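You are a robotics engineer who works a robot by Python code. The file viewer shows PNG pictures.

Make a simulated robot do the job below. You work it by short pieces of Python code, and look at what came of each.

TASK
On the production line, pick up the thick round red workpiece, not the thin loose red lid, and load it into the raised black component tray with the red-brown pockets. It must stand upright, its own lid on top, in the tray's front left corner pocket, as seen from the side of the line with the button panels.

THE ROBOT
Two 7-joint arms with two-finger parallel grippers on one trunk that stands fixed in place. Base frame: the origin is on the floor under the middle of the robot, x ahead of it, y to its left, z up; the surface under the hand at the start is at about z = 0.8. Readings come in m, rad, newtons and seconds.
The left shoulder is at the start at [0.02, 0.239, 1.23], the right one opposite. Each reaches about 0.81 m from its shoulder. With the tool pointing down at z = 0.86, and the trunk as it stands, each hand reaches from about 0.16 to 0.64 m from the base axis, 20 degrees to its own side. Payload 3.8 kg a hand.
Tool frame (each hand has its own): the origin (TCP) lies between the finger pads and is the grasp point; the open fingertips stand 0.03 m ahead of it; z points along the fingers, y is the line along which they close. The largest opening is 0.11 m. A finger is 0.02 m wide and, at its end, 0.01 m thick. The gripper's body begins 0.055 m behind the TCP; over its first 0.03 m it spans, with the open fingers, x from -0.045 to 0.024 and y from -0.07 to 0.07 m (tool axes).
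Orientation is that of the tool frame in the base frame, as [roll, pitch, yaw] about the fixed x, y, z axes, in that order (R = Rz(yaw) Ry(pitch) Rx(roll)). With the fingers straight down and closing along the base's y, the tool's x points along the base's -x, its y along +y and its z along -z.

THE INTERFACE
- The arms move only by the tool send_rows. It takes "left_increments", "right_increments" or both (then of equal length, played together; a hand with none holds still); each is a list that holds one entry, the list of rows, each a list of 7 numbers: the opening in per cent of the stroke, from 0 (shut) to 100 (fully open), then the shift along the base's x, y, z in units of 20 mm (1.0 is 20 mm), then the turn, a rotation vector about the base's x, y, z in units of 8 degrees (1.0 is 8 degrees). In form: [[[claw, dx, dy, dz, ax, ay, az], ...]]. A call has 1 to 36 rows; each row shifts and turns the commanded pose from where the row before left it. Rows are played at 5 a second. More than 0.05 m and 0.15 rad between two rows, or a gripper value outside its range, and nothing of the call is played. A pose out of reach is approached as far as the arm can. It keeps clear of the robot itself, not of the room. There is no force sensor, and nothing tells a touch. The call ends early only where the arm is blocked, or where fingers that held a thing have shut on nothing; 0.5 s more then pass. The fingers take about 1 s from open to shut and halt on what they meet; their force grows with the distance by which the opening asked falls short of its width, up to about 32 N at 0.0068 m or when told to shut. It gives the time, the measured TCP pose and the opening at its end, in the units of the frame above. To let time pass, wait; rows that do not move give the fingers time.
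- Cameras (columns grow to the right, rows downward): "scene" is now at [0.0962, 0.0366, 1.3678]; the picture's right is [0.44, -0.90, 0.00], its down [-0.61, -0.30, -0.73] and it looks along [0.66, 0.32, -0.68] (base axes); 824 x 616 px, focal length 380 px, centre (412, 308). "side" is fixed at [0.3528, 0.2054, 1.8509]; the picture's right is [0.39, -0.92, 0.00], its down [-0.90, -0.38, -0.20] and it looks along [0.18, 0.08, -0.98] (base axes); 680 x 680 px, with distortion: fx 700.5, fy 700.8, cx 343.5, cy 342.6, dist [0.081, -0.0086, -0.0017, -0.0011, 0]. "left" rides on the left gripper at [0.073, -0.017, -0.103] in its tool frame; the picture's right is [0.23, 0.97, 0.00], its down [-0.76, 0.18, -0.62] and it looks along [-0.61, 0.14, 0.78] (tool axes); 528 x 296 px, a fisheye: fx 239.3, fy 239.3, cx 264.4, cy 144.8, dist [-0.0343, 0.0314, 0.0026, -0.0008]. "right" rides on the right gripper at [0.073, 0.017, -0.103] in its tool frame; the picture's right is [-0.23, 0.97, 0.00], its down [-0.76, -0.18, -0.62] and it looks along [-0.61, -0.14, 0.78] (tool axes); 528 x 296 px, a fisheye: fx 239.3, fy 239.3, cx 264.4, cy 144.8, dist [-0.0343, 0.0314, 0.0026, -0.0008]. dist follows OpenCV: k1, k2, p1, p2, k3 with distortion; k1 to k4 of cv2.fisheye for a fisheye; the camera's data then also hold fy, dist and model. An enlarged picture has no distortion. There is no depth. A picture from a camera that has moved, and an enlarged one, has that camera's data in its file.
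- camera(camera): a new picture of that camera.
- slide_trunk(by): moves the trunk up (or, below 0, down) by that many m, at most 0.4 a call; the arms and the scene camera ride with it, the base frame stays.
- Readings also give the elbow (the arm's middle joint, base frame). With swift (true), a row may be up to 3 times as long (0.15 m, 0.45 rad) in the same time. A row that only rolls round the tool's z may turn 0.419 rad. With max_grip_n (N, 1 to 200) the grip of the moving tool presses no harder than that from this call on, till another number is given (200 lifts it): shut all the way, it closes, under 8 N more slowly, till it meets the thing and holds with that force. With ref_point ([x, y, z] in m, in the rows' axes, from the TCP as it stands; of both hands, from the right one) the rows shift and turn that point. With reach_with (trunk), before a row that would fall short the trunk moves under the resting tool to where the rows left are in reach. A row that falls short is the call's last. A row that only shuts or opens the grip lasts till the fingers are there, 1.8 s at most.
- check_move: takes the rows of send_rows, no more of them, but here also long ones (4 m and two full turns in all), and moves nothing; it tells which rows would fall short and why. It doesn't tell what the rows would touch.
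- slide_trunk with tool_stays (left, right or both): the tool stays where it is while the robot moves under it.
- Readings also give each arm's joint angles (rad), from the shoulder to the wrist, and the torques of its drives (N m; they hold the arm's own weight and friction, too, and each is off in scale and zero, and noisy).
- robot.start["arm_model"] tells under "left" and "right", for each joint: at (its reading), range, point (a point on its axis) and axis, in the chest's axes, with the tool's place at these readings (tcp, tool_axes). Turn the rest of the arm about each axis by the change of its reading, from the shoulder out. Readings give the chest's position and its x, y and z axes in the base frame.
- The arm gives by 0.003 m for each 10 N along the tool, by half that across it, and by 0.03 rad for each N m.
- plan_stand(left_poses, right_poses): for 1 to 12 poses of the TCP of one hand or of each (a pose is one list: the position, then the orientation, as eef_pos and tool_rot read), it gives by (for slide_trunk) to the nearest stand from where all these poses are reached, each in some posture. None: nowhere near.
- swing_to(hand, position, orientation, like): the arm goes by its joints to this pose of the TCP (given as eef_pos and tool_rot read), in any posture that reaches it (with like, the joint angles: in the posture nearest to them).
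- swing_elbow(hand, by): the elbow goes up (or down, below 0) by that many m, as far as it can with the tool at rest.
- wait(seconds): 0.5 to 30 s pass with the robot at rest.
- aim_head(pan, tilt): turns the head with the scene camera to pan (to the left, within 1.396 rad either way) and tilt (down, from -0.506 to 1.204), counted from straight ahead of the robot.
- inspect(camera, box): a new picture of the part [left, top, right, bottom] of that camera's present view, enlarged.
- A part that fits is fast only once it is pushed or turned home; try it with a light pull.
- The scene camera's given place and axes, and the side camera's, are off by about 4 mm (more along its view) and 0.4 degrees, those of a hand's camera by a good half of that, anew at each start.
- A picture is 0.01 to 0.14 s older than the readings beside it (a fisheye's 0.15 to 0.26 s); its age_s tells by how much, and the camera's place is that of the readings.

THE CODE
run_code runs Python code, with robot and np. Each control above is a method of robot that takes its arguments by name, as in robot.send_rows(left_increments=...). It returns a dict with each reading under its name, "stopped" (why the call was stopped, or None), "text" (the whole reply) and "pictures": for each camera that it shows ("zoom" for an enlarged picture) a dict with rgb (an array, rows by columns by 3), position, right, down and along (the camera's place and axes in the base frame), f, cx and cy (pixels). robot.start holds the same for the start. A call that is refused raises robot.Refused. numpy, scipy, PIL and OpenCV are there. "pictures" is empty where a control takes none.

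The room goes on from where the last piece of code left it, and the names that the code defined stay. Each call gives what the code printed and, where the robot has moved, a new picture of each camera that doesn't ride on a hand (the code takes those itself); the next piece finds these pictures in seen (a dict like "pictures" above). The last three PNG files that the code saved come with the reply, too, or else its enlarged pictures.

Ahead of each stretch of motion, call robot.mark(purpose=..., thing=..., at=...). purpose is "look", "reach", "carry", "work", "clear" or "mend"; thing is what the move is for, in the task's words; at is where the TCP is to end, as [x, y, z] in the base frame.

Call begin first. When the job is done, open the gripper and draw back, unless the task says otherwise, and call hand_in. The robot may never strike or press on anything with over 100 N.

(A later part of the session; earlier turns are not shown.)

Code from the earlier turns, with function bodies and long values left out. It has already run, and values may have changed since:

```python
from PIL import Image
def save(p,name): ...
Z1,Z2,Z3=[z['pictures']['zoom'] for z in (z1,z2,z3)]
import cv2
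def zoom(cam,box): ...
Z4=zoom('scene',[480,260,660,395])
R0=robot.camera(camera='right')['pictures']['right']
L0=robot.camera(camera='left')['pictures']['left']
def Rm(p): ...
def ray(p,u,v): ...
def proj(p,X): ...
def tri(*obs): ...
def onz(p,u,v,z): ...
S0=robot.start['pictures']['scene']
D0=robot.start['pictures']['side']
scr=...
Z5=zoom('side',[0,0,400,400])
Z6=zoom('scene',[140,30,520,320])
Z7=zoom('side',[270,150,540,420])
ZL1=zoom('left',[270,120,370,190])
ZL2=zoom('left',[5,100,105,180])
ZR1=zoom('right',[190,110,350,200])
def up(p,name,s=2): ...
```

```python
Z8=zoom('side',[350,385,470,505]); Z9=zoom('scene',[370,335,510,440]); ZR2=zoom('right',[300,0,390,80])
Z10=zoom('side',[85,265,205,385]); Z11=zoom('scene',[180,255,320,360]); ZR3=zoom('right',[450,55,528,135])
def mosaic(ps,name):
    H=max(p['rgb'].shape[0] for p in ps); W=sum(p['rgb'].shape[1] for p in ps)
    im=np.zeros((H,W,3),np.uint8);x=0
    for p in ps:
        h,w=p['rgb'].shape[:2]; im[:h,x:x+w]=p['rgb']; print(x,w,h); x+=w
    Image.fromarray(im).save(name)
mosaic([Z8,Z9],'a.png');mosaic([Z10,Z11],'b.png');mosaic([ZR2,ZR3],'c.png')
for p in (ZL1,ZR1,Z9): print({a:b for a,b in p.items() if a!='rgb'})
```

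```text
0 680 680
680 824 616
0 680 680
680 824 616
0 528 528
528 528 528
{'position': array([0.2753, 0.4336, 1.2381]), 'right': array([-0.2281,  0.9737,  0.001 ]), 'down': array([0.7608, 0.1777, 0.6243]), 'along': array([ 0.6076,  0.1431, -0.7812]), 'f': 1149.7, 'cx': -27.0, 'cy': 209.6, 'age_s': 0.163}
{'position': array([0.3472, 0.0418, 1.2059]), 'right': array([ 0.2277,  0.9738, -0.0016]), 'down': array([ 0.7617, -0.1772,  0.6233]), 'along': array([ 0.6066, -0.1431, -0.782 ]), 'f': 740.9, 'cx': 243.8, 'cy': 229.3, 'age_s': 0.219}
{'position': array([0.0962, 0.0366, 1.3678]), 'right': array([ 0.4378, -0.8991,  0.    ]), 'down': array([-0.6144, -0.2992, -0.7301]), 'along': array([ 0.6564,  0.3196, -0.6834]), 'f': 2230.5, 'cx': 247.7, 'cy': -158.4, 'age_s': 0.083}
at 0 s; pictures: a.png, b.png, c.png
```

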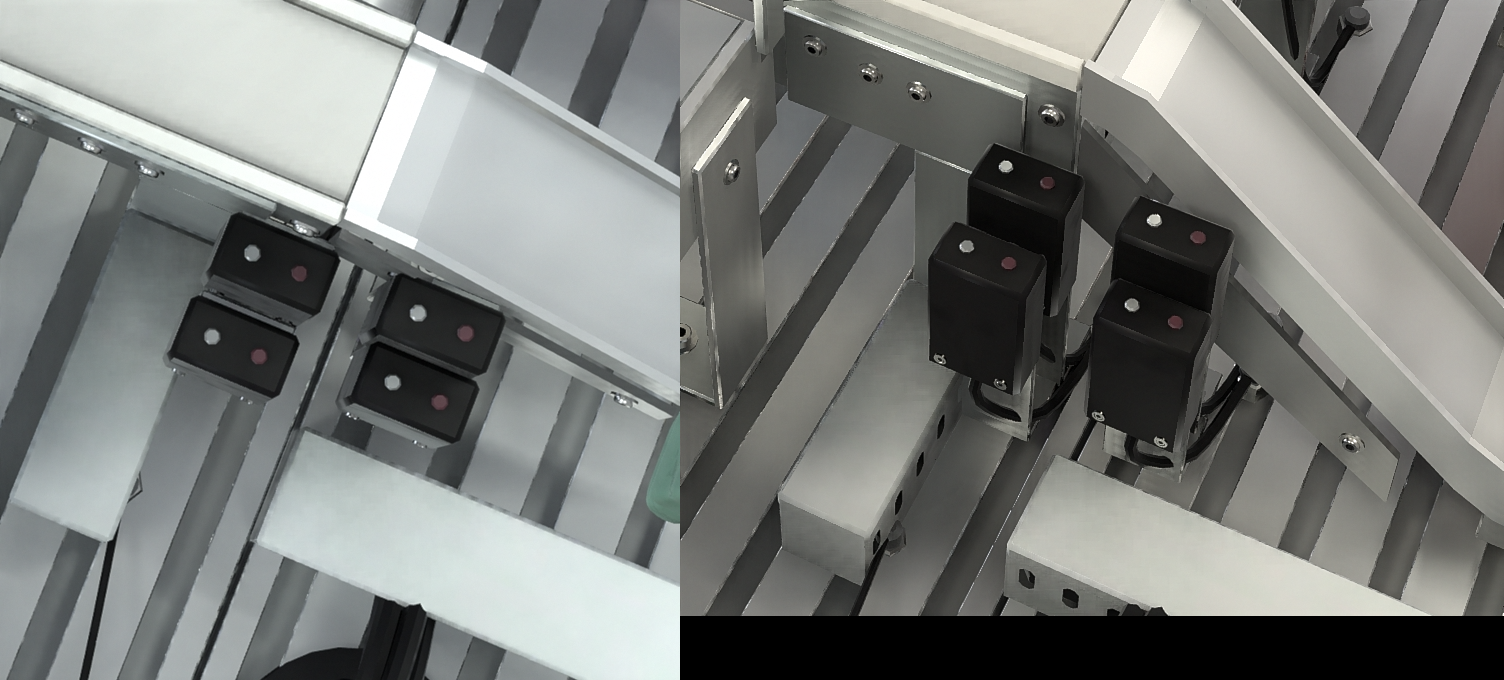

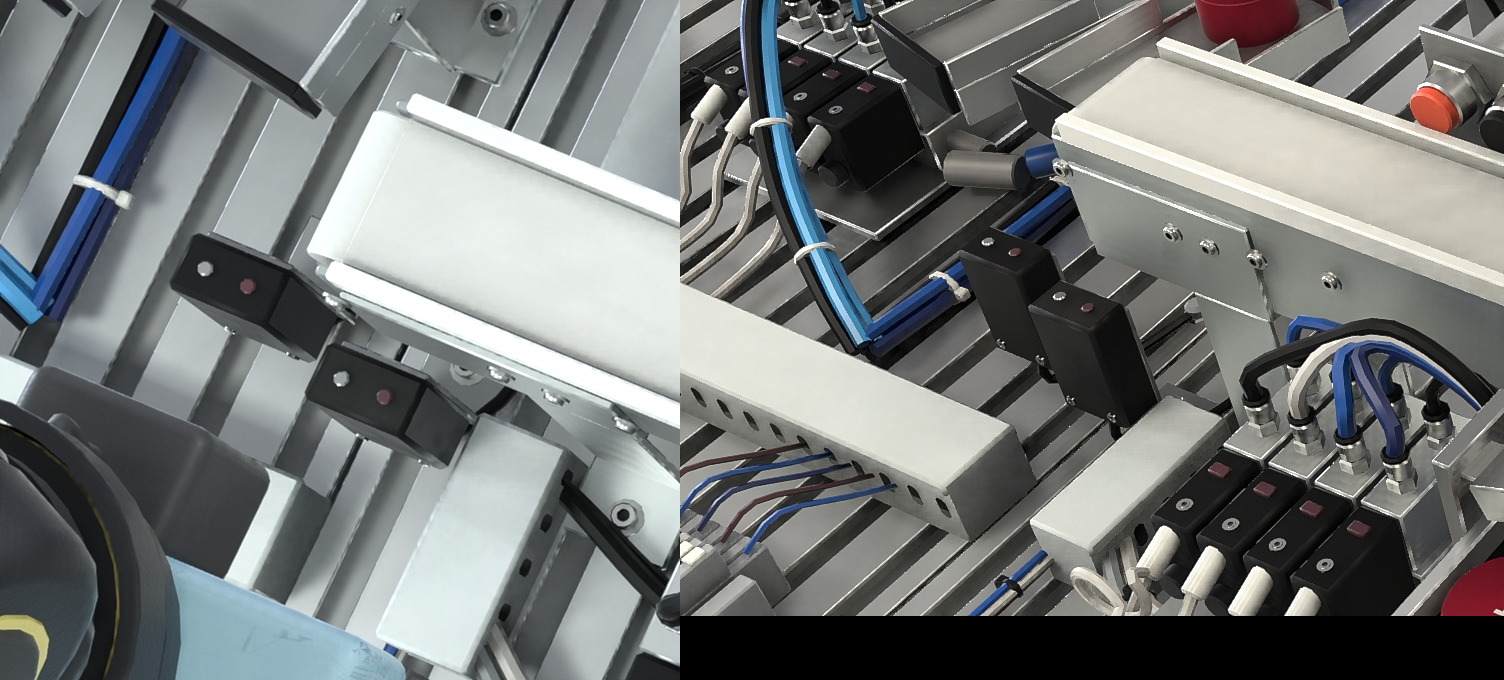

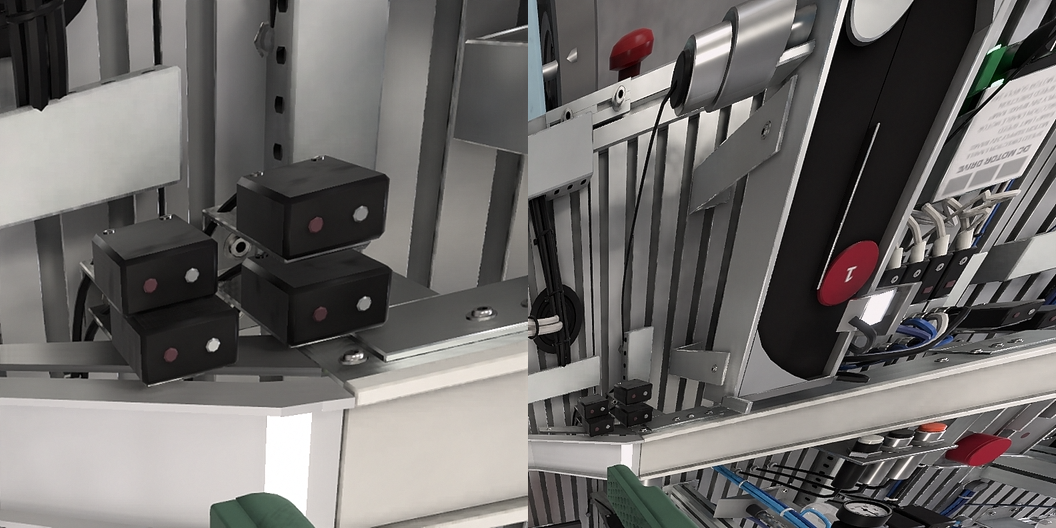

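```python
from scipy.optimize import least_squares
from scipy.spatial.transform import Rotation as Rot
for p in (Z1,Z3,Z5,Z7,Z8,Z10,D0): p['cam']='side'
for p in (Z2,Z4,Z6,Z9,Z11,S0): p['cam']='scene'
for p in (ZL1,ZL2,L0): p['cam']='left'
for p in (ZR1,ZR2,ZR3,R0): p['cam']='right'
t3=lambda u,v:((u+.5)/3-.5,(v+.5)/3-.5)
OBS={
 'sBL':[(Z3,290,140),(Z4,315,101)],
 'sML':[(Z3,235,289),(Z4,278,203),(ZL2,*t3(1156,881)),(ZR1,*t3(1080,937))],
 'sFL':[(Z3,178,441.5),(Z4,236,319),(ZL2,*t3(1042,687)),(ZR1,*t3(1026,650))],
 'sBR':[(Z3,531,234),(Z4,588,178),(ZL2,*t3(871,986))],
 'sMR':[(Z3,479,385.5),(Z4,569.5,291),(ZL2,*t3(736,816)),(ZR1,*t3(531,1025))],
 'sFR':[(Z3,426,541),(Z4,548,421),(ZL2,*t3(568,607)),(ZR1,*t3(419,759))],
 'dot':[(Z1,161.5,282),(Z2,308,281),(ZL1,*t3(899,958))],
 'a_w':[(Z8,252,253),(Z9,325,166),(ZR2,364,303),(ZL2,*t3(1428,283))],
 'a_r':[(Z8,299,273),(Z9,367,183),(ZR2,320,313),(ZL2,*t3(1369,271))],
 'b_w':[(Z8,212,336),(Z9,286,246),(ZR2,361,214),(ZL2,*t3(1435,177))],
 'b_r':[(Z8,259,356),(Z9,329,263),(ZR2,316,224),(ZL2,*t3(1375,164))],
 'c_w':[(Z8,418,313),(Z9,474,220),(ZR2,212,345),(ZL2,*t3(1231,247))],
 'c_r':[(Z8,465,333),(Z9,518,237),(ZR2,170,355),(ZL2,*t3(1173,235))],
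 'd_w':[(Z8,392,382),(Z9,452,304),(ZR2,192,275),(ZL2,*t3(1251,154))],
 'd_r':[(Z8,440,402),(Z9,496,322),(ZR2,150,285),(ZL2,*t3(1192,142))],
 'e_w':[(Z10,205,269),(Z11,308,241),(ZL1,*t3(846,74))],
 'e_r':[(Z10,247,286),(Z11,335,252),(ZL1,*t3(753,55))],
 'f_w':[(Z10,341,379),(Z11,379,296)],
 'g_w':[(Z1,537,49.5),(Z2,659,69)],
 'h_w':[(Z1,657,97),(Z2,747,95)],
 'valve':[(ZL2,*t3(387,153)),(ZR1,*t3(36,228))],
 'label':[(Z5,515,331),(Z6,487,241),(Z7,86,119)],
 'bs1':[(Z5,320,193),(Z6,352,173)],'bs2':[(Z5,204,149),(Z6,274,159)],'bs3':[(Z5,75,98),(Z6,192,145)],
}
cams=['side','scene','left','right']
def corr(p,c):
    q=dict(p); R=Rm(p); R2=R@Rot.from_rotvec(c[3:]).as_matrix()
    q['position']=p['position']+R@c[:3]; q['right'],q['down'],q['along']=R2.T; return q
def BA(OBS,extra=None):
    names=list(OBS); X0=np.array([tri(*OBS[n])[0] for n in names])
    sig={'side':[.003,.003,.006]+[.005]*3,'scene':[.003,.003,.006]+[.005]*3,'left':[.002,.002,.003]+[.003]*3,'right':[.002,.002,.003]+[.003]*3}
    def res(x):
        C={c:x[6*i:6*i+6] for i,c in enumerate(cams)}; X=dict(zip(names,x[24:].reshape(-1,3))); r=[]
        for n in names:
            for p,u,v in OBS[n]: r+=list((proj(corr(p,C[p['cam']]),X[n])[0]-[u,v])/0.7)
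        for c in cams: r+=list(C[c]/sig[c])
        zs=np.array([X[n][2] for n in ('sBL','sML','sFL','sBR','sMR','sFR')]); r+=list((zs-zs.mean())/0.0003)
        if extra: r+=list(extra(C,X))
        return np.array(r)
    s=least_squares(res,np.r_[np.zeros(24),X0.ravel()],x_scale=0.001)
    C={c:s.x[6*i:6*i+6] for i,c in enumerate(cams)}; X=dict(zip(names,s.x[24:].reshape(-1,3)))
    sd=np.sqrt(np.diag(np.linalg.inv(s.jac.T@s.jac)))
    return C,X,s,dict(zip(names,sd[24:].reshape(-1,3)))
C,X,s,SD=BA(OBS)
print(s.cost,len(s.fun),np.abs(s.fun).max())
for c in C: print(c,C[c])
for n in X: print(n,X[n],SD[n])
```

```text
14.146115068233708 188 2.0850506255229853
side [ 0.0017  0.0008  0.0034 -0.0005 -0.0029  0.0043]
scene [ 0.0063  0.0009  0.0013  0.0001  0.0066 -0.0069]
left [ 0.0018 -0.0005  0.0004 -0.0001 -0.0015 -0.0002]
right [ 0.0016  0.0002 -0.0033  0.0001  0.001   0.0004]
sBL [0.7227 0.0393 0.9085] [0.003  0.0019 0.0028]
sML [0.6519 0.0395 0.9086] [0.0027 0.0018 0.0028]
sFL [0.5814 0.0398 0.9087] [0.0024 0.0018 0.0028]
sBR [ 0.7223 -0.0685  0.9086] [0.003  0.0023 0.0028]
sMR [ 0.6518 -0.0685  0.9085] [0.0027 0.0022 0.0028]
sFR [ 0.5813 -0.0684  0.9086] [0.0024 0.0022 0.0028]
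dot [0.5854 0.6548 0.8734] [0.0026 0.003  0.0032]
a_w [0.4432 0.1709 0.9026] [0.0019 0.0014 0.0027]
a_r [0.4431 0.1589 0.9025] [0.0019 0.0014 0.0027]
b_w [0.4223 0.1721 0.8925] [0.0018 0.0014 0.0028]
b_r [0.4222 0.16   0.8927] [0.0018 0.0014 0.0028]
c_w [0.4452 0.1294 0.9014] [0.0019 0.0015 0.0028]
c_r [0.4452 0.1175 0.9012] [0.0019 0.0015 0.0028]
d_w [0.4291 0.128  0.8859] [0.0018 0.0015 0.0028]
d_r [0.4291 0.1158 0.8858] [0.0018 0.0015 0.0028]
e_w [0.4529 0.5924 0.8674] [0.0021 0.0026 0.0031]
e_r [0.4531 0.5807 0.8671] [0.0021 0.0026 0.0031]
f_w [0.4399 0.5466 0.872 ] [0.002  0.0024 0.0031]
g_w [0.6683 0.5635 0.9326] [0.0029 0.0025 0.0029]
h_w [0.668  0.5285 0.9327] [0.0029 0.0024 0.0029]
valve [ 0.4961 -0.1197  0.8459] [0.0022 0.0026 0.0033]
label [0.6096 0.3574 1.1501] [0.0024 0.0016 0.002 ]
bs1 [0.6398 0.4979 1.1695] [0.0026 0.0021 0.0021]
bs2 [0.6392 0.5763 1.1699] [0.0026 0.0025 0.0021]
bs3 [0.64   0.6664 1.1694] [0.0027 0.003  0.0022]
at 0 s; pictures: none, as the robot has not moved
```

```python
cc=lambda p:corr(p,C[p['cam']])
def ctri(*obs): return tri(*[(cc(p),u,v) for p,u,v in obs])
def redmask(p,seed):
    im=p['rgb'].astype(float); m=((im[...,0]>1.9*im[...,1])&(im[...,0]>50)).astype(np.uint8)
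    m=cv2.morphologyEx(m,cv2.MORPH_OPEN,np.ones((3,3),np.uint8))
    n,l=cv2.connectedComponents(m); m=(l==l[seed[1],seed[0]]).astype(np.uint8)
    c=max(cv2.findContours(m,cv2.RETR_EXTERNAL,cv2.CHAIN_APPROX_NONE)[0],key=len)[:,0].astype(float)
    return c
def cylpts(x,n=180):
    top=x[:3]; a=np.array([x[3],x[4],1.]);a/=np.linalg.norm(a); r,h=x[5],x[6]
    e1=np.cross([0,1,0],a);e1/=np.linalg.norm(e1);e2=np.cross(a,e1)
    t=np.linspace(0,2*np.pi,n,endpoint=False); ring=r*(np.outer(np.cos(t),e1)+np.outer(np.sin(t),e2))
    return top+ring, top-h*a+ring
def hulld(P,c):
    from scipy.spatial import ConvexHull
    H=ConvexHull(P); return (c@H.equations[:,:2].T+H.equations[:,2]).max(1)
views=[(Z1,redmask(Z1,(348,336))),(Z2,redmask(Z2,(445,273))),(ZL1,redmask(ZL1,(168,330)))]
def fitcyl(views,x0):
    def res(x):
        T,B=cylpts(x); return np.concatenate([hulld(proj(cc(p),np.r_[T,B]),c)+0.5 for p,c in views])
    return least_squares(res,x0,loss='cauchy',f_scale=0.7,x_scale=[.001]*3+[.02,.02,.001,.001])
s=fitcyl(views,[0.585,0.59,0.897,0,0,0.016,0.022]); WP=s.x; print(WP,np.median(np.abs(s.fun)))
def draw(p,curves,s=2,crop=None):
    im=cv2.resize(p['rgb'],None,fx=s,fy=s,interpolation=cv2.INTER_CUBIC).copy()
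    for c in curves:
        q=(proj(cc(p),c)+.5)*s-.5
        cv2.polylines(im,[np.round(q*16).astype(np.int32)],True,(0,255,0),1,cv2.LINE_AA,4)
    if crop: im=im[crop[1]*s:crop[3]*s,crop[0]*s:crop[2]*s]
    return {'rgb':im}
mosaic([draw(Z1,cylpts(WP),2,(220,220,510,490)),draw(Z2,cylpts(WP),2,(320,190,600,420)),draw(ZL1,cylpts(WP),3,(75,220,260,400))],'a.png')
print('R high wall end top',ctri((Z1,375,455),(Z2,441,354),(ZL1,*t3(432,797))))
print('L high wall end top',ctri((Z1,240,371),(Z2,348,304),(ZL1,*t3(722,893))))
print('L low wall start',ctri((Z1,254,388),(Z2,357,334),(ZL1,*t3(702,843))))
print('R low wall end',ctri((Z1,479,336),(Z2,566,317),(ZL1,*t3(273,958))))
print('end wall R top',ctri((Z1,472,324),(Z2,557,294),(ZL1,*t3(296,1002))))
print('front L top',ctri((Z1,119,541),(Z2,190,393),(ZL1,*t3(955,594))))
print('front R top',ctri((Z1,252,622),(ZL1,*t3(652,483))))
zt=X['sFL'][2]
for n,uv in dict(corner=(55,425),mouthF=(63,403),mouthB=(93,321),tip=(174,385)).items(): print(n,onz(cc(Z3),*uv,zt))
for n,uv in dict(corner=(1316,533),mouthF=(1320,580),mouthB=(1335,754),tip=(1087,702),far=(1190,774),near=(1190,600)).items(): print(n,onz(cc(ZR1),*t3(*uv),zt))
print('floor',ctri((Z4,127,232),(ZR1,*t3(1326,731))),ctri((Z4,130,220),(ZR1,*t3(1335,754))))
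ZF=zoom('scene',[110,150,260,265]); ZF['cam']='scene'; ZLF1=zoom('left',[120,60,210,150]); ZLF1['cam']='left'
up(ZF,'b.png',2); up(ZLF1,'c.png',2)
```

```text
[0.5856 0.5913 0.8969 0.025  0.0231 0.0168 0.0235] 0.5810067453179499
0 580 540
580 560 460
1140 555 540
R high wall end top (array([0.5592, 0.5724, 0.888 ]), array([0.0002, 0.0001, 0.0002]))
L high wall end top (array([0.5672, 0.6171, 0.8875]), array([0.0002, 0.0003, 0.0003]))
L low wall start (array([0.5665, 0.6158, 0.8774]), array([0.0003, 0.0005, 0.0008]))
R low wall end (array([0.6046, 0.5649, 0.8753]), array([0.0005, 0.0006, 0.0001]))
end wall R top (array([0.605 , 0.5666, 0.8832]), array([0.001 , 0.0006, 0.0012]))
front L top (array([0.5105, 0.6266, 0.8878]), array([0.0005, 0.0003, 0.0005]))
front R top (array([0.504 , 0.5834, 0.8864]), array([0.0001, 0.0001]))
corner [0.5684 0.0896 0.9087]
mouthF [0.5784 0.0897 0.9087]
mouthB [0.6161 0.0901 0.9087]
tip [0.6033 0.0494 0.9087]
corner [0.5683 0.0895 0.9087]
mouthF [0.578  0.0895 0.9087]
mouthB [0.6169 0.0896 0.9087]
tip [0.5952 0.0485 0.9087]
far [0.6157 0.0642 0.9087]
near [0.5772 0.0681 0.9087]
floor (array([0.619 , 0.0895, 0.8998]), array([0.0002, 0.0002])) (array([0.6187, 0.0895, 0.9065]), array([0.0004, 0.0004]))
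at 0 s; pictures: a.png, b.png, c.png
```

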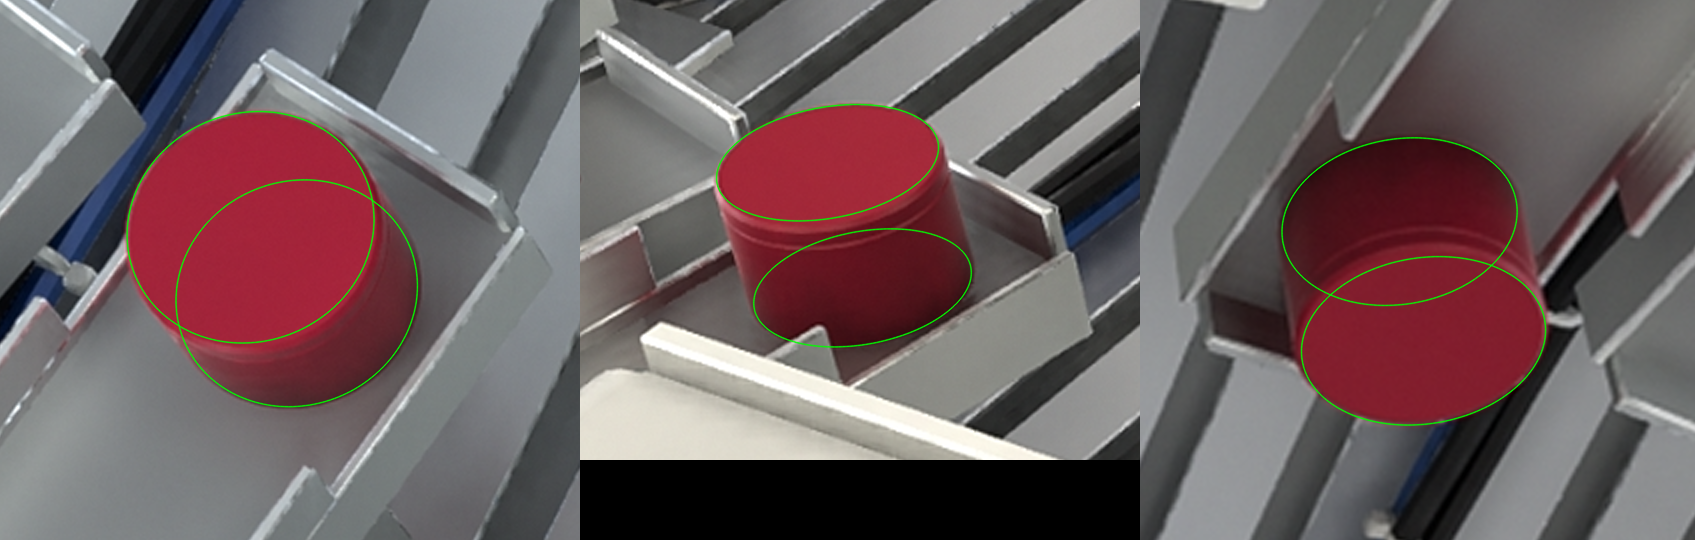

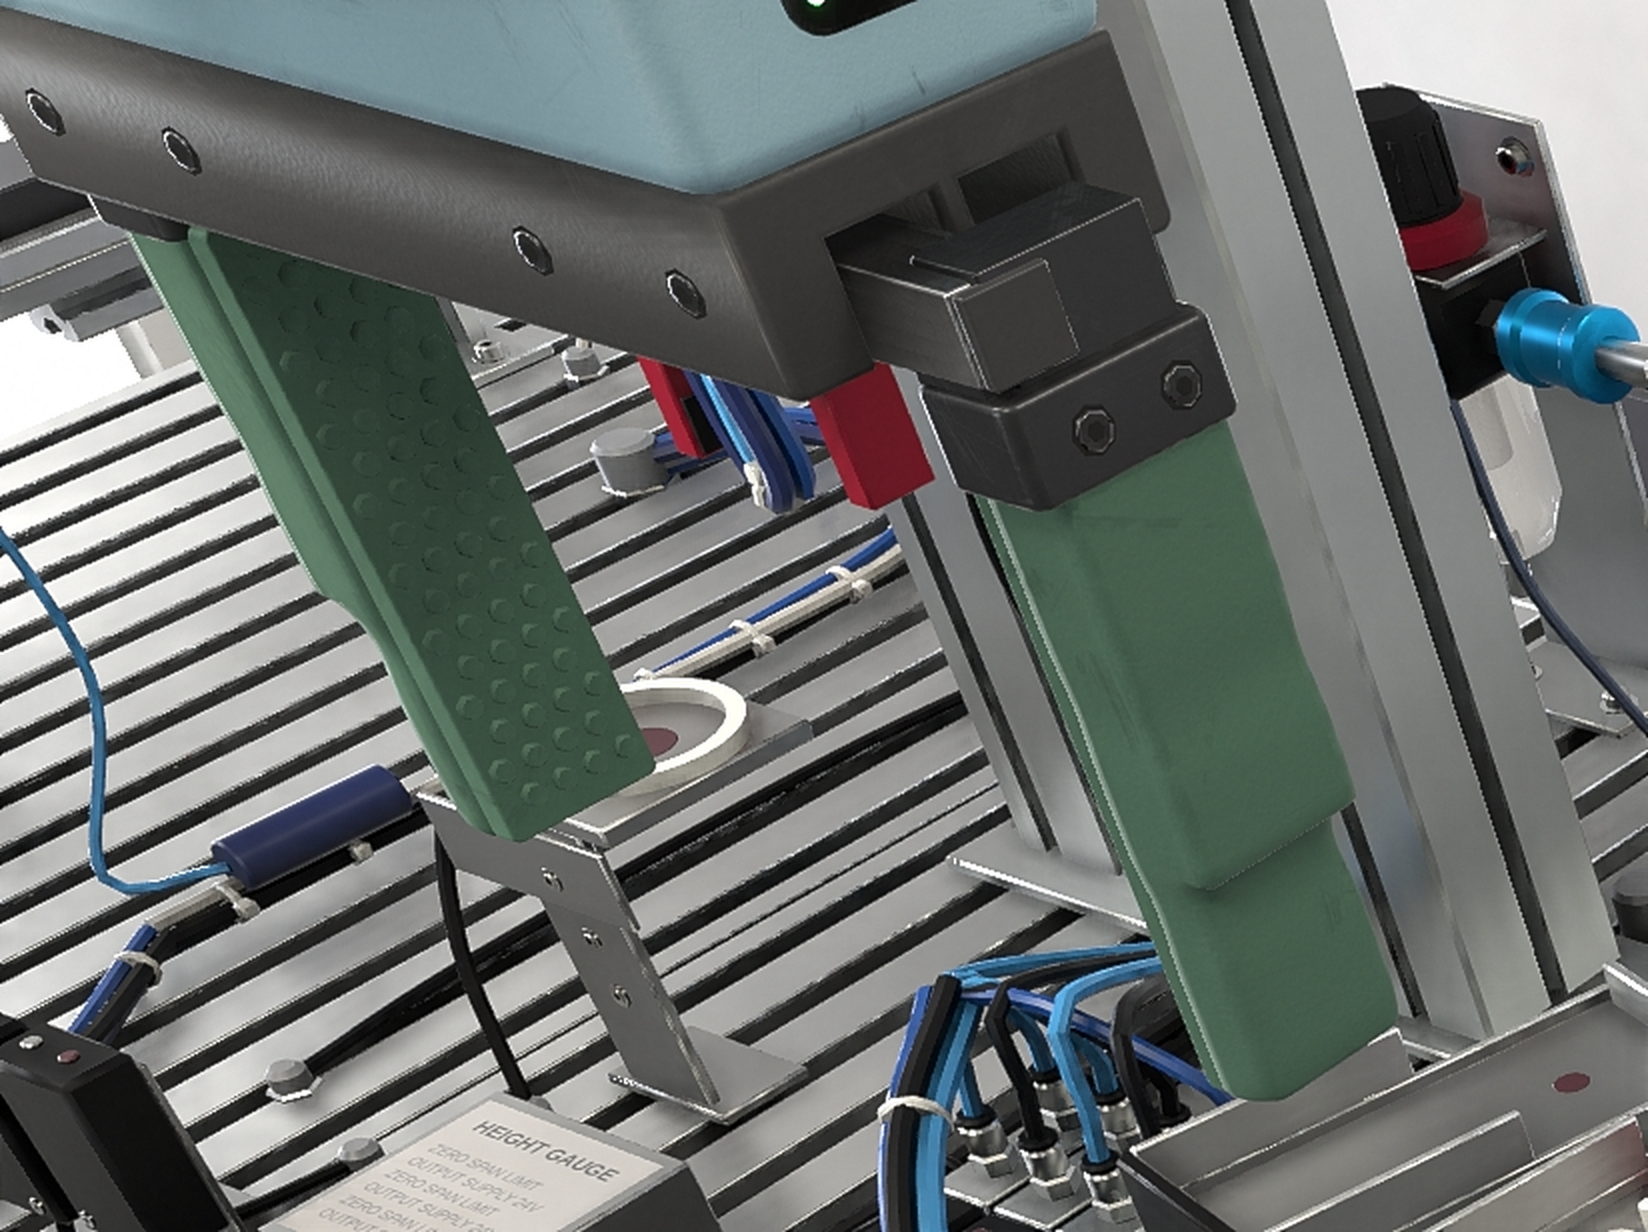

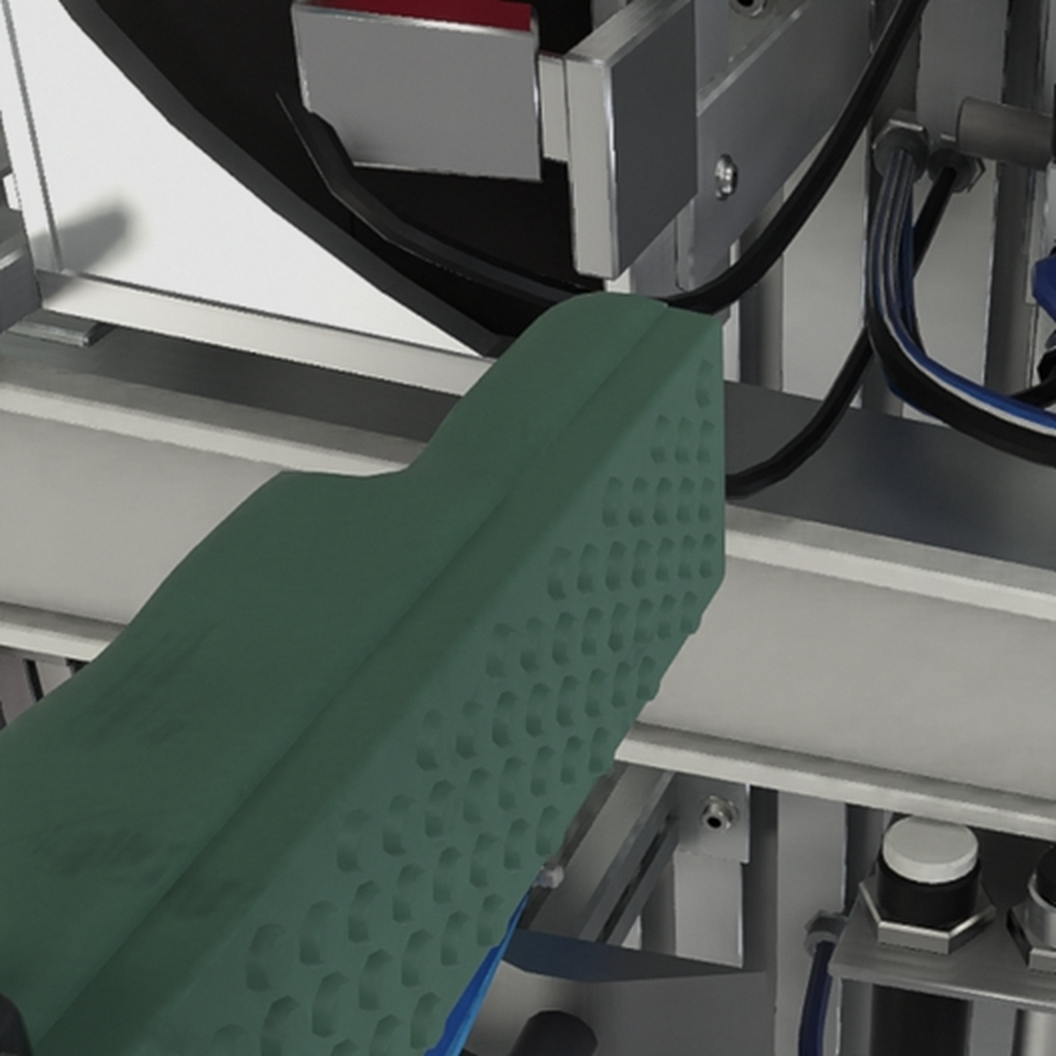

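```python
t2=lambda u,v:((u+.5)/2-.5,(v+.5)/2-.5)
st=robot.start
def pose(r,h='left'): return np.array(r[h+'_eef_pos']),Rot.from_euler('xyz',r[h+'_tool_rot']).as_matrix()
pL,RL=pose(st)
for o in ([(ZL1,*t3(1180,150)),(ZF,*t2(517,843))],[(ZL1,*t3(997,487)),(ZF,*t2(655,770))]):
    P,e=ctri(*o); print(RL.T@(P-pL),e)
for uv in ((723,317),(725,582)):
    o,d=ray(cc(ZLF1),*t2(*uv)); o=RL.T@(o-pL); d=RL.T@d; print(o+d*(0.03-o[2])/d[2])
for uv in ((1180,150),(997,487)):
    o,d=ray(cc(ZL1),*t3(*uv)); o=RL.T@(o-pL); d=RL.T@d; print(o+d*(0.03-o[2])/d[2])
print('cam in tool',RL.T@(L0['position']-pL),RL.T@Rm(L0))
AM=st['arm_model']
def fk(h,q,chest=np.array([0,0,1.2308])):
    m=AM[h]; R=np.eye(3); t=np.zeros(3); pts=[]
    for i in range(7):
        p=np.array(m['point'][i]); a=np.array(m['axis'][i]); a=a/np.linalg.norm(a)
        pts.append(R@p+t+chest)
        Ri=Rot.from_rotvec(a*(q[i]-m['at'][i])).as_matrix()
        t=R@(p-Ri@p)+t; R=R@Ri
    return R@np.array(m['tcp'])+t+chest, R@np.array(m['tool_axes']).T, np.array(pts)
Rdown=np.diag([-1.,1,-1])
def ori(yaw,lean): return Rot.from_euler('z',yaw,degrees=True).as_matrix()@Rot.from_euler('y',-lean,degrees=True).as_matrix()@Rdown
print(ori(0,30)[:,2])
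rpy=lambda R:list(Rot.from_matrix(R).as_euler('xyz'))
G=np.array([0.5856,0.5913,0.888]); Pk=np.array([0.599,0.0685,0.9145])
for name,c,yaws in (('grasp',G,(-10,0,10,20,30)),('place',Pk,(-40,-30,-20,-10,0))):
  for lean in (15,20,25,30,35,40):
    out=[]
    for yaw in yaws:
        R=ori(yaw,lean); p=c-0.023*R[:,2]
        out.append(robot.plan_stand(left_poses=[list(p)+rpy(R),list(p+[0,0,0.05])+rpy(R)])['by'])
    print(name,lean,out)
```

```text
[0.0107 0.0558 0.0296] [0.0002 0.0002]
[-0.0083  0.0556  0.0296] [0.0002 0.0002]
[ 0.0109 -0.0557  0.03  ]
[-0.0089 -0.0558  0.03  ]
[0.0103 0.056  0.03  ]
[-0.0087  0.0558  0.03  ]
cam in tool [ 0.0735 -0.0178 -0.1026] [[ 0.2275 -0.7609 -0.6077]
 [ 0.9738  0.1763  0.144 ]
 [-0.0026 -0.6246  0.781 ]]
[ 0.5    0.    -0.866]
grasp 15 [None, None, None, None, None]
grasp 20 [None, None, None, None, None]
grasp 25 [None, None, -0.1, -0.1, -0.1]
grasp 30 [None, -0.1, -0.1, -0.1, -0.1]
grasp 35 [-0.1, -0.1, -0.1, -0.1, -0.1]
grasp 40 [-0.1, -0.1, -0.1, -0.1, -0.1]
place 15 [-0.1, -0.1, -0.1, -0.1, -0.1]
place 20 [-0.1, -0.1, -0.1, -0.1, -0.1]
place 25 [-0.1, -0.1, -0.1, -0.1, -0.1]
place 30 [-0.1, -0.1, -0.1, -0.1, 0.1]
place 35 [-0.1, -0.1, 0.0, -0.2, 0.1]
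place 40 [0.0, 0.0, 0.0, -0.2, 0.1]
at 0 s; pictures: scene, side
```

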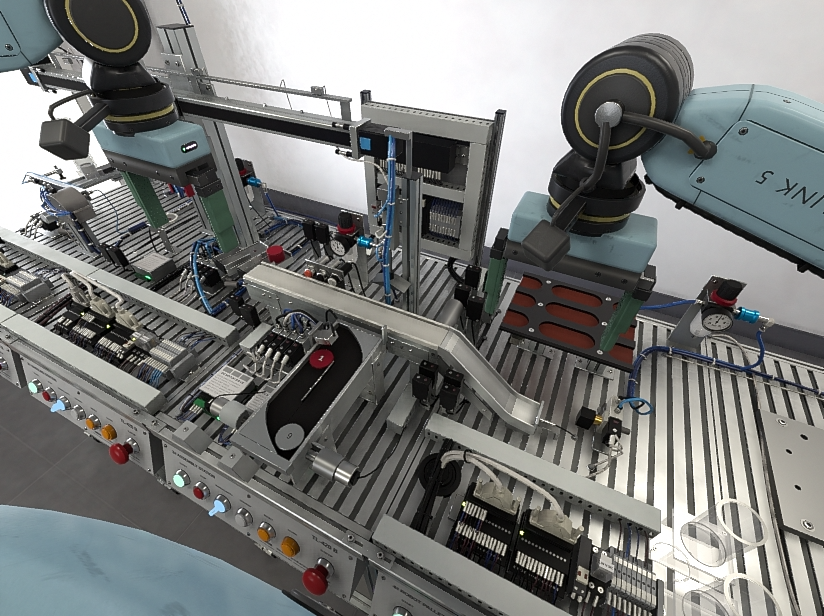

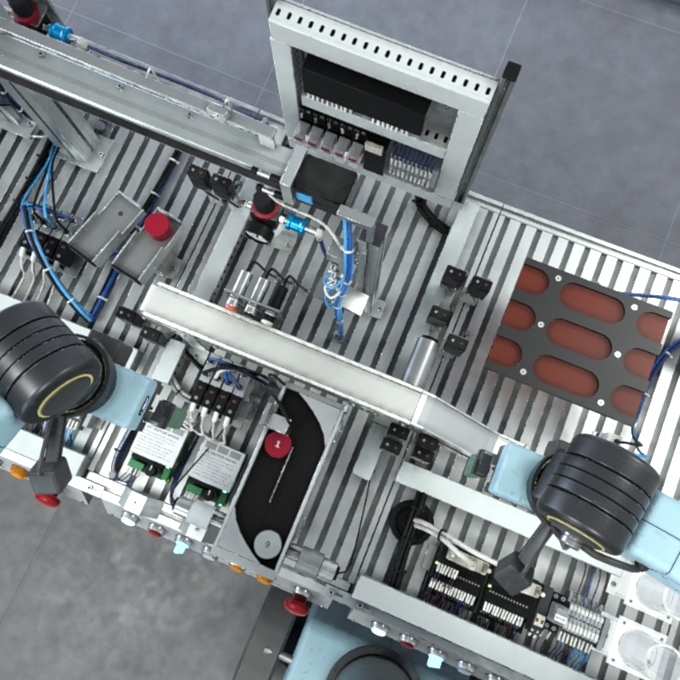

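```python
Z12=zoom('scene',[420,235,560,340]);Z12['cam']='scene'
Z13=zoom('side',[400,250,520,370]);Z13['cam']='side'
Z14=zoom('scene',[0,40,200,190]);Z14['cam']='scene'
Z15=zoom('side',[0,340,170,510]);Z15['cam']='side'
Z16=zoom('scene',[624,466,824,616]);Z16['cam']='scene'
ZR4=zoom('right',[40,5,150,115]);ZR4['cam']='right'
mosaic([Z13,Z12],'a.png');mosaic([Z15,Z14],'b.png');mosaic([ZR4,Z16],'c.png')
```

```text
0 680 680
680 824 616
0 680 680
680 824 616
0 528 528
528 824 616
at 0 s; pictures: a.png, b.png, c.png
```

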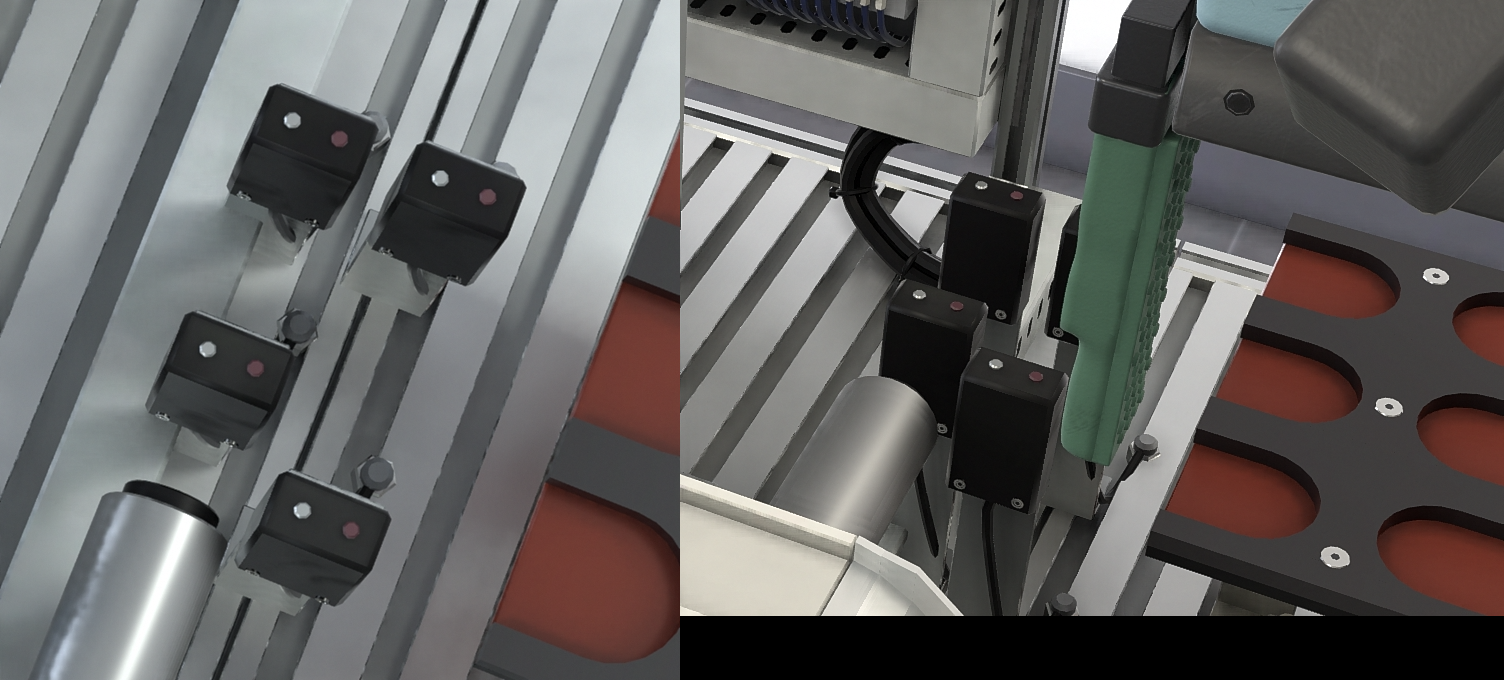

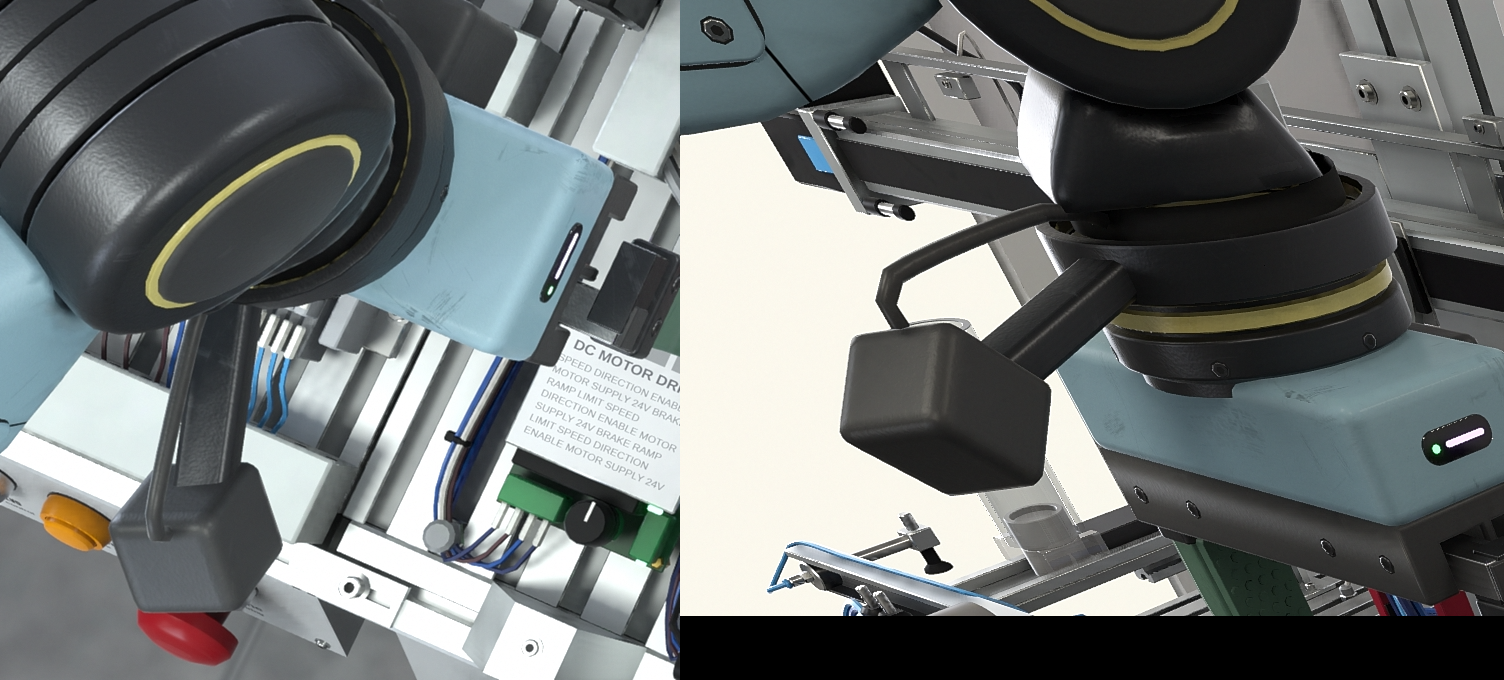

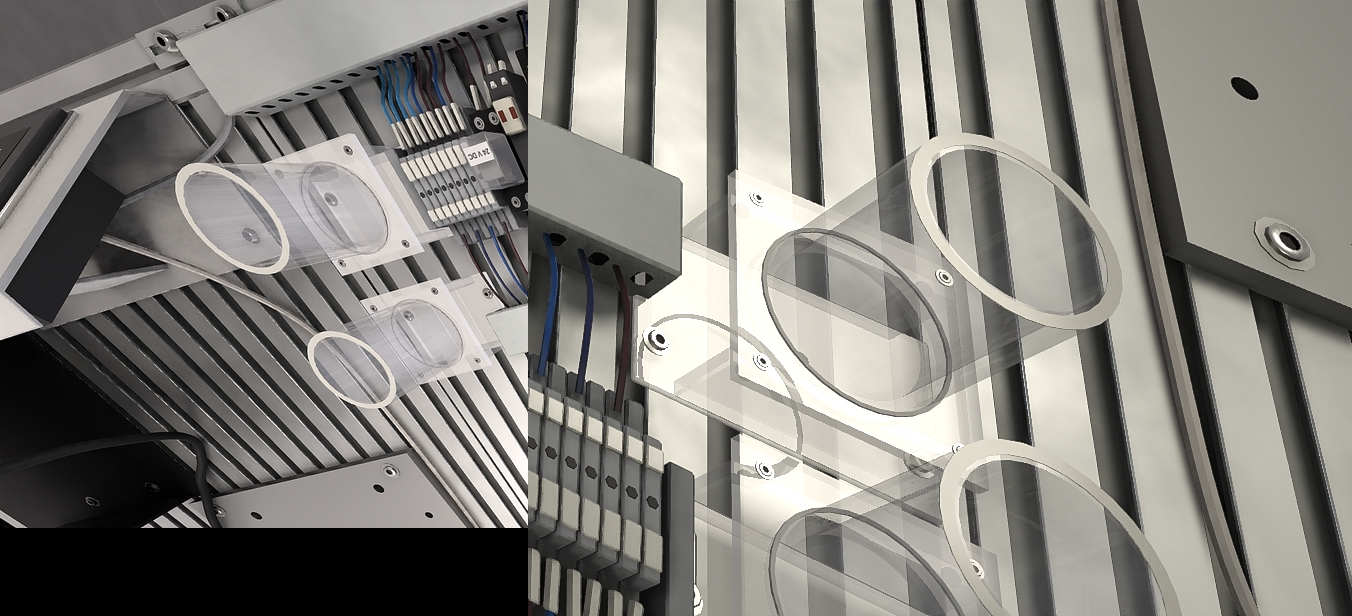

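```python
print('near sensor',ctri((Z13,302,510),(Z12,316,364)),ctri((Z13,351,530),(Z12,356,376)))
print('2nd sensor',ctri((Z13,208,349),(Z12,239,294)),'3rd',ctri((Z13,292,120),(Z12,302,185)))
print('motor',ctri((Z13,165,500),(Z12,205,382)))
print('tube',ctri((ZR4,352,370),(Z16,487,231)))
print('conv rail near end',ctri((Z10,333,263),(Z11,376,122),(ZL1,*t3(478,335))),'far',ctri((Z10,415,95),(Z11,480,41),(ZL1,*t3(347,665))))
print('conv right end',ctri((Z8,415,28),(Z12,176,537)),ctri((Z8,345,207),(Z9,403,62)))
print('belt end',onz(cc(Z10),310,245,0.93),onz(cc(Z10),378,112,0.93))
print('sensor bracket corner',ctri((Z5,377,489),(Z2,658,340)))
print('lid',ctri((D0,278,445),(S0,321,358),(L0,470/3,110/3)))
print('hose base',ctri((Z5,574,575),(S0,389,303)))
print('hose loop',ctri((Z5,550,470),(Z6,512,465)))
print('hose tie2',ctri((Z5,586,476),(Z6,539,368)))
print('blue arc',ctri((Z5,79,455),(Z11,90,122)))
# camera housing model
Rc=RL.T@Rm(L0); pc=np.array([0.073,-0.017,-0.103])
def boxc(c,R,h):
    s=np.array([[i,j,k] for i in(-1,1) for j in(-1,1) for k in(-1,1)]); return c+(s*h)@R.T
def boxcurves(P): return [P[[0,1,3,2]],P[[4,5,7,6]],P[[0,1,5,4]],P[[2,3,7,6]]]
Hs=boxc(pc-0.018*Rc[:,2],Rc,np.array([.016,.016,.016]))
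W=pL+Hs@RL.T
mosaic([draw(Z15,boxcurves(W),1),draw(Z14,boxcurves(W),1)],'a.png')
```

```text
near sensor (array([0.5775, 0.1442, 0.9437]), array([0.0001, 0.0001])) (array([0.5773, 0.1321, 0.944 ]), array([0., 0.]))
2nd sensor (array([0.6074, 0.1779, 0.935 ]), array([0.0001, 0.0001])) 3rd (array([0.6676, 0.1793, 0.9352]), array([0.0002, 0.0002]))
motor (array([0.5707, 0.1741, 0.9301]), array([0.0002, 0.0002]))
tube (array([ 0.3828, -0.2296,  0.9222]), array([0.0003, 0.0003]))
conv rail near end (array([0.458 , 0.539 , 0.9344]), array([0.0011, 0.0018, 0.0008])) far (array([0.5027, 0.5381, 0.9361]), array([0.0007, 0.0011, 0.0005]))
conv right end (array([0.5023, 0.1565, 0.9363]), array([0.0001, 0.0001])) (array([0.4577, 0.1566, 0.9365]), array([0.0003, 0.0003]))
belt end [0.4614 0.5471 0.93  ] [0.4971 0.5463 0.93  ]
sensor bracket corner (array([0.5227, 0.4465, 0.9578]), array([0.0001, 0.0001]))
lid (array([0.3648, 0.3047, 0.9281]), array([0.0006, 0.0003, 0.0004]))
hose base (array([0.528 , 0.2835, 0.9134]), array([0.003, 0.003]))
hose loop (array([0.5794, 0.328 , 0.983 ]), array([0.0013, 0.0013]))
hose tie2 (array([0.5571, 0.2883, 1.0906]), array([0.0001, 0.0001]))
blue arc (array([0.4721, 0.7201, 0.8595]), array([0., 0.]))
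0 680 680
680 824 616
at 0 s; pictures: a.png
```

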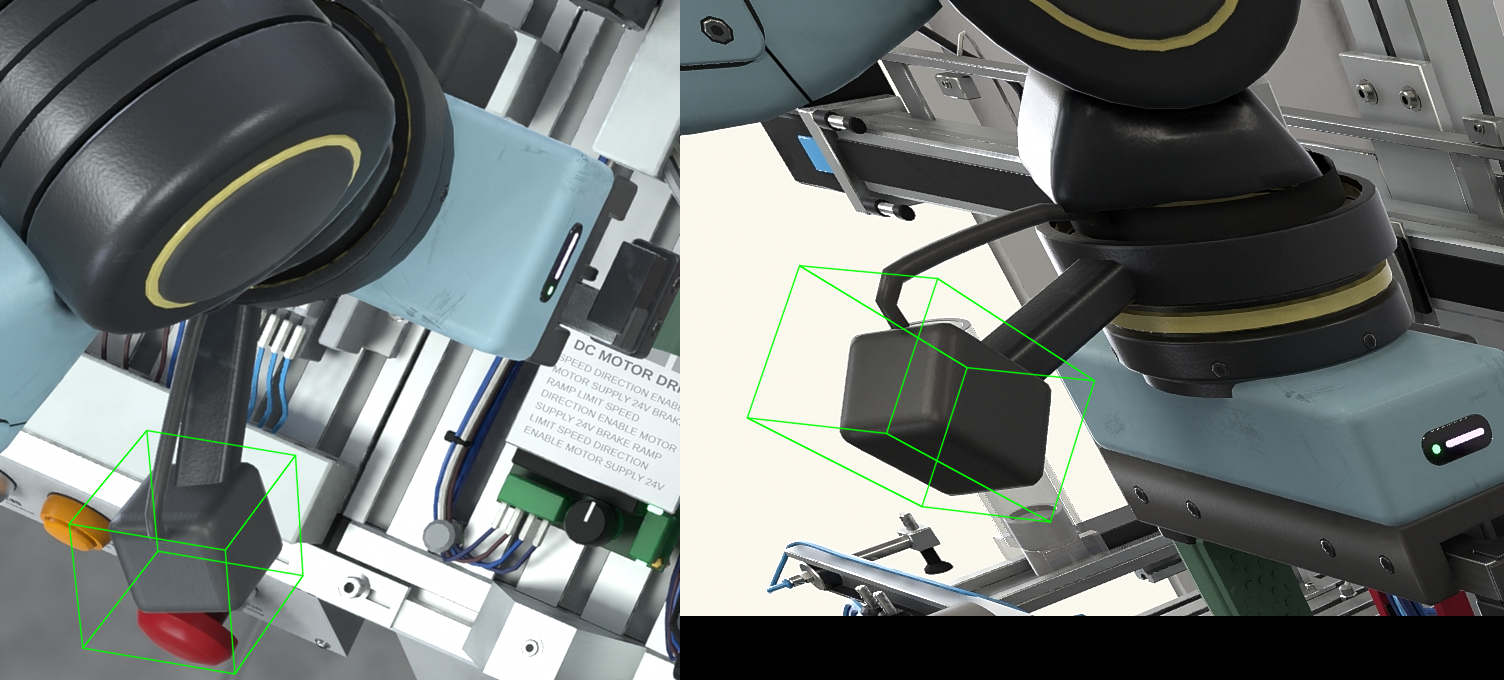

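```python
from scipy.interpolate import CubicSpline, PchipInterpolator
LEAN=30
def tcp_for(base,yaw,lean=LEAN,low=0.0095,fwd=0.003):
    # base: centre of workpiece underside; lowest fingertip corner 'low' above it and 'fwd' short of the axis
    R=ori(yaw,lean); f=np.array([np.cos(np.radians(yaw)),np.sin(np.radians(yaw)),0])
    corner=np.array(base)+[0,0,low]-fwd*f
    return corner-R@np.array([0.01,0,0.03]),R
def rows_from(p0,R0_,poses,claw):
    rows=[];p,R=p0,R0_
    cl=np.broadcast_to(claw,(len(poses),))
    for (q,S),c in zip(poses,cl):
        rows.append([float(c)]+list(map(float,(q-p)/0.02))+list(map(float,Rot.from_matrix(S@R.T).as_rotvec(degrees=True)/8))); p,R=q,S
    return rows
WB=np.array([0.5853,0.5910,0.8734]); PB=np.array([0.599,0.0690,0.8998])
for yaw in (10,15,20):
    g=tcp_for(WB,yaw); pre=(g[0]-0.02*g[1][:,2]+[0,0,0.04],g[1])
    r=robot.check_move(left_increments=[rows_from(pL,RL,[pre,g],55)]); print(yaw,g[0],r['text'])
pR,RR=pose(st,'right')
park=np.array([0.38,-0.20,1.12])
for yaw in (-10,-20,-30):
    g=tcp_for(PB,yaw); mid=tcp_for([0.47,0.29,1.0],-5)
    r=robot.check_move(left_increments=[rows_from(pL,RL,[mid,(g[0]+[0,0,.07],g[1]),g],55)],right_increments=[rows_from(pR,RR,[(park,RR)]*3,100)]); print(yaw,g[0],r['text'])
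for uv in ((0,100),(30,60),(10,160),(50,50)): print(ray(R0,*uv)[1])
```

```text
10 [0.5761 0.5894 0.9139] left hand would fall short: row 2 (row 2: joint 1, 5 at its end (1 is at the shoulder); short by 0.058 m and 0.0 rad; another posture of the arm reaches the last pose; with reach_with the robot looks for a place from which the rows are in reach)
15 [0.5763 0.5886 0.9139] left hand would fall short: row 2 (row 2: joint 1, 5 at its end (1 is at the shoulder); short by 0.054 m and 0.0 rad; another posture of the arm reaches the last pose; with reach_with the robot looks for a place from which the rows are in reach)
20 [0.5765 0.5878 0.9139] left hand would fall short: row 2 (row 2: joint 1 at its end (1 is at the shoulder); short by 0.054 m and 0.0 rad; another posture of the arm reaches the last pose; with reach_with the robot looks for a place from which the rows are in reach)
-10 [0.5898 0.0706 0.9403] left hand would fall short: row 2, 3 (row 2: joint 1, 2 at its end (1 is at the shoulder); short by 0.114 m and 0.035 rad; another posture of the arm reaches the last pose; with reach_with the robot looks for a place from which the rows are in reach)
-20 [0.5902 0.0722 0.9403] left hand would fall short: row 2, 3 (row 2: joint 1, 2 at its end (1 is at the shoulder); short by 0.106 m and 0.105 rad; another posture of the arm reaches the last pose; with reach_with the robot looks for a place from which the rows are in reach)
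-30 [0.5909 0.0737 0.9403] left hand would fall short: row 2, 3 (row 2: joint 1, 2 at its end (1 is at the shoulder); short by 0.099 m and 0.157 rad; another posture of the arm reaches the last pose; with reach_with the robot looks for a place from which the rows are in reach)
[-0.0461 -0.8974 -0.4388]
[-0.1009 -0.8101 -0.5776]
[ 0.1372 -0.9275 -0.3476]
[-0.0923 -0.7605 -0.6428]
at 0 s; pictures: scene, side
```

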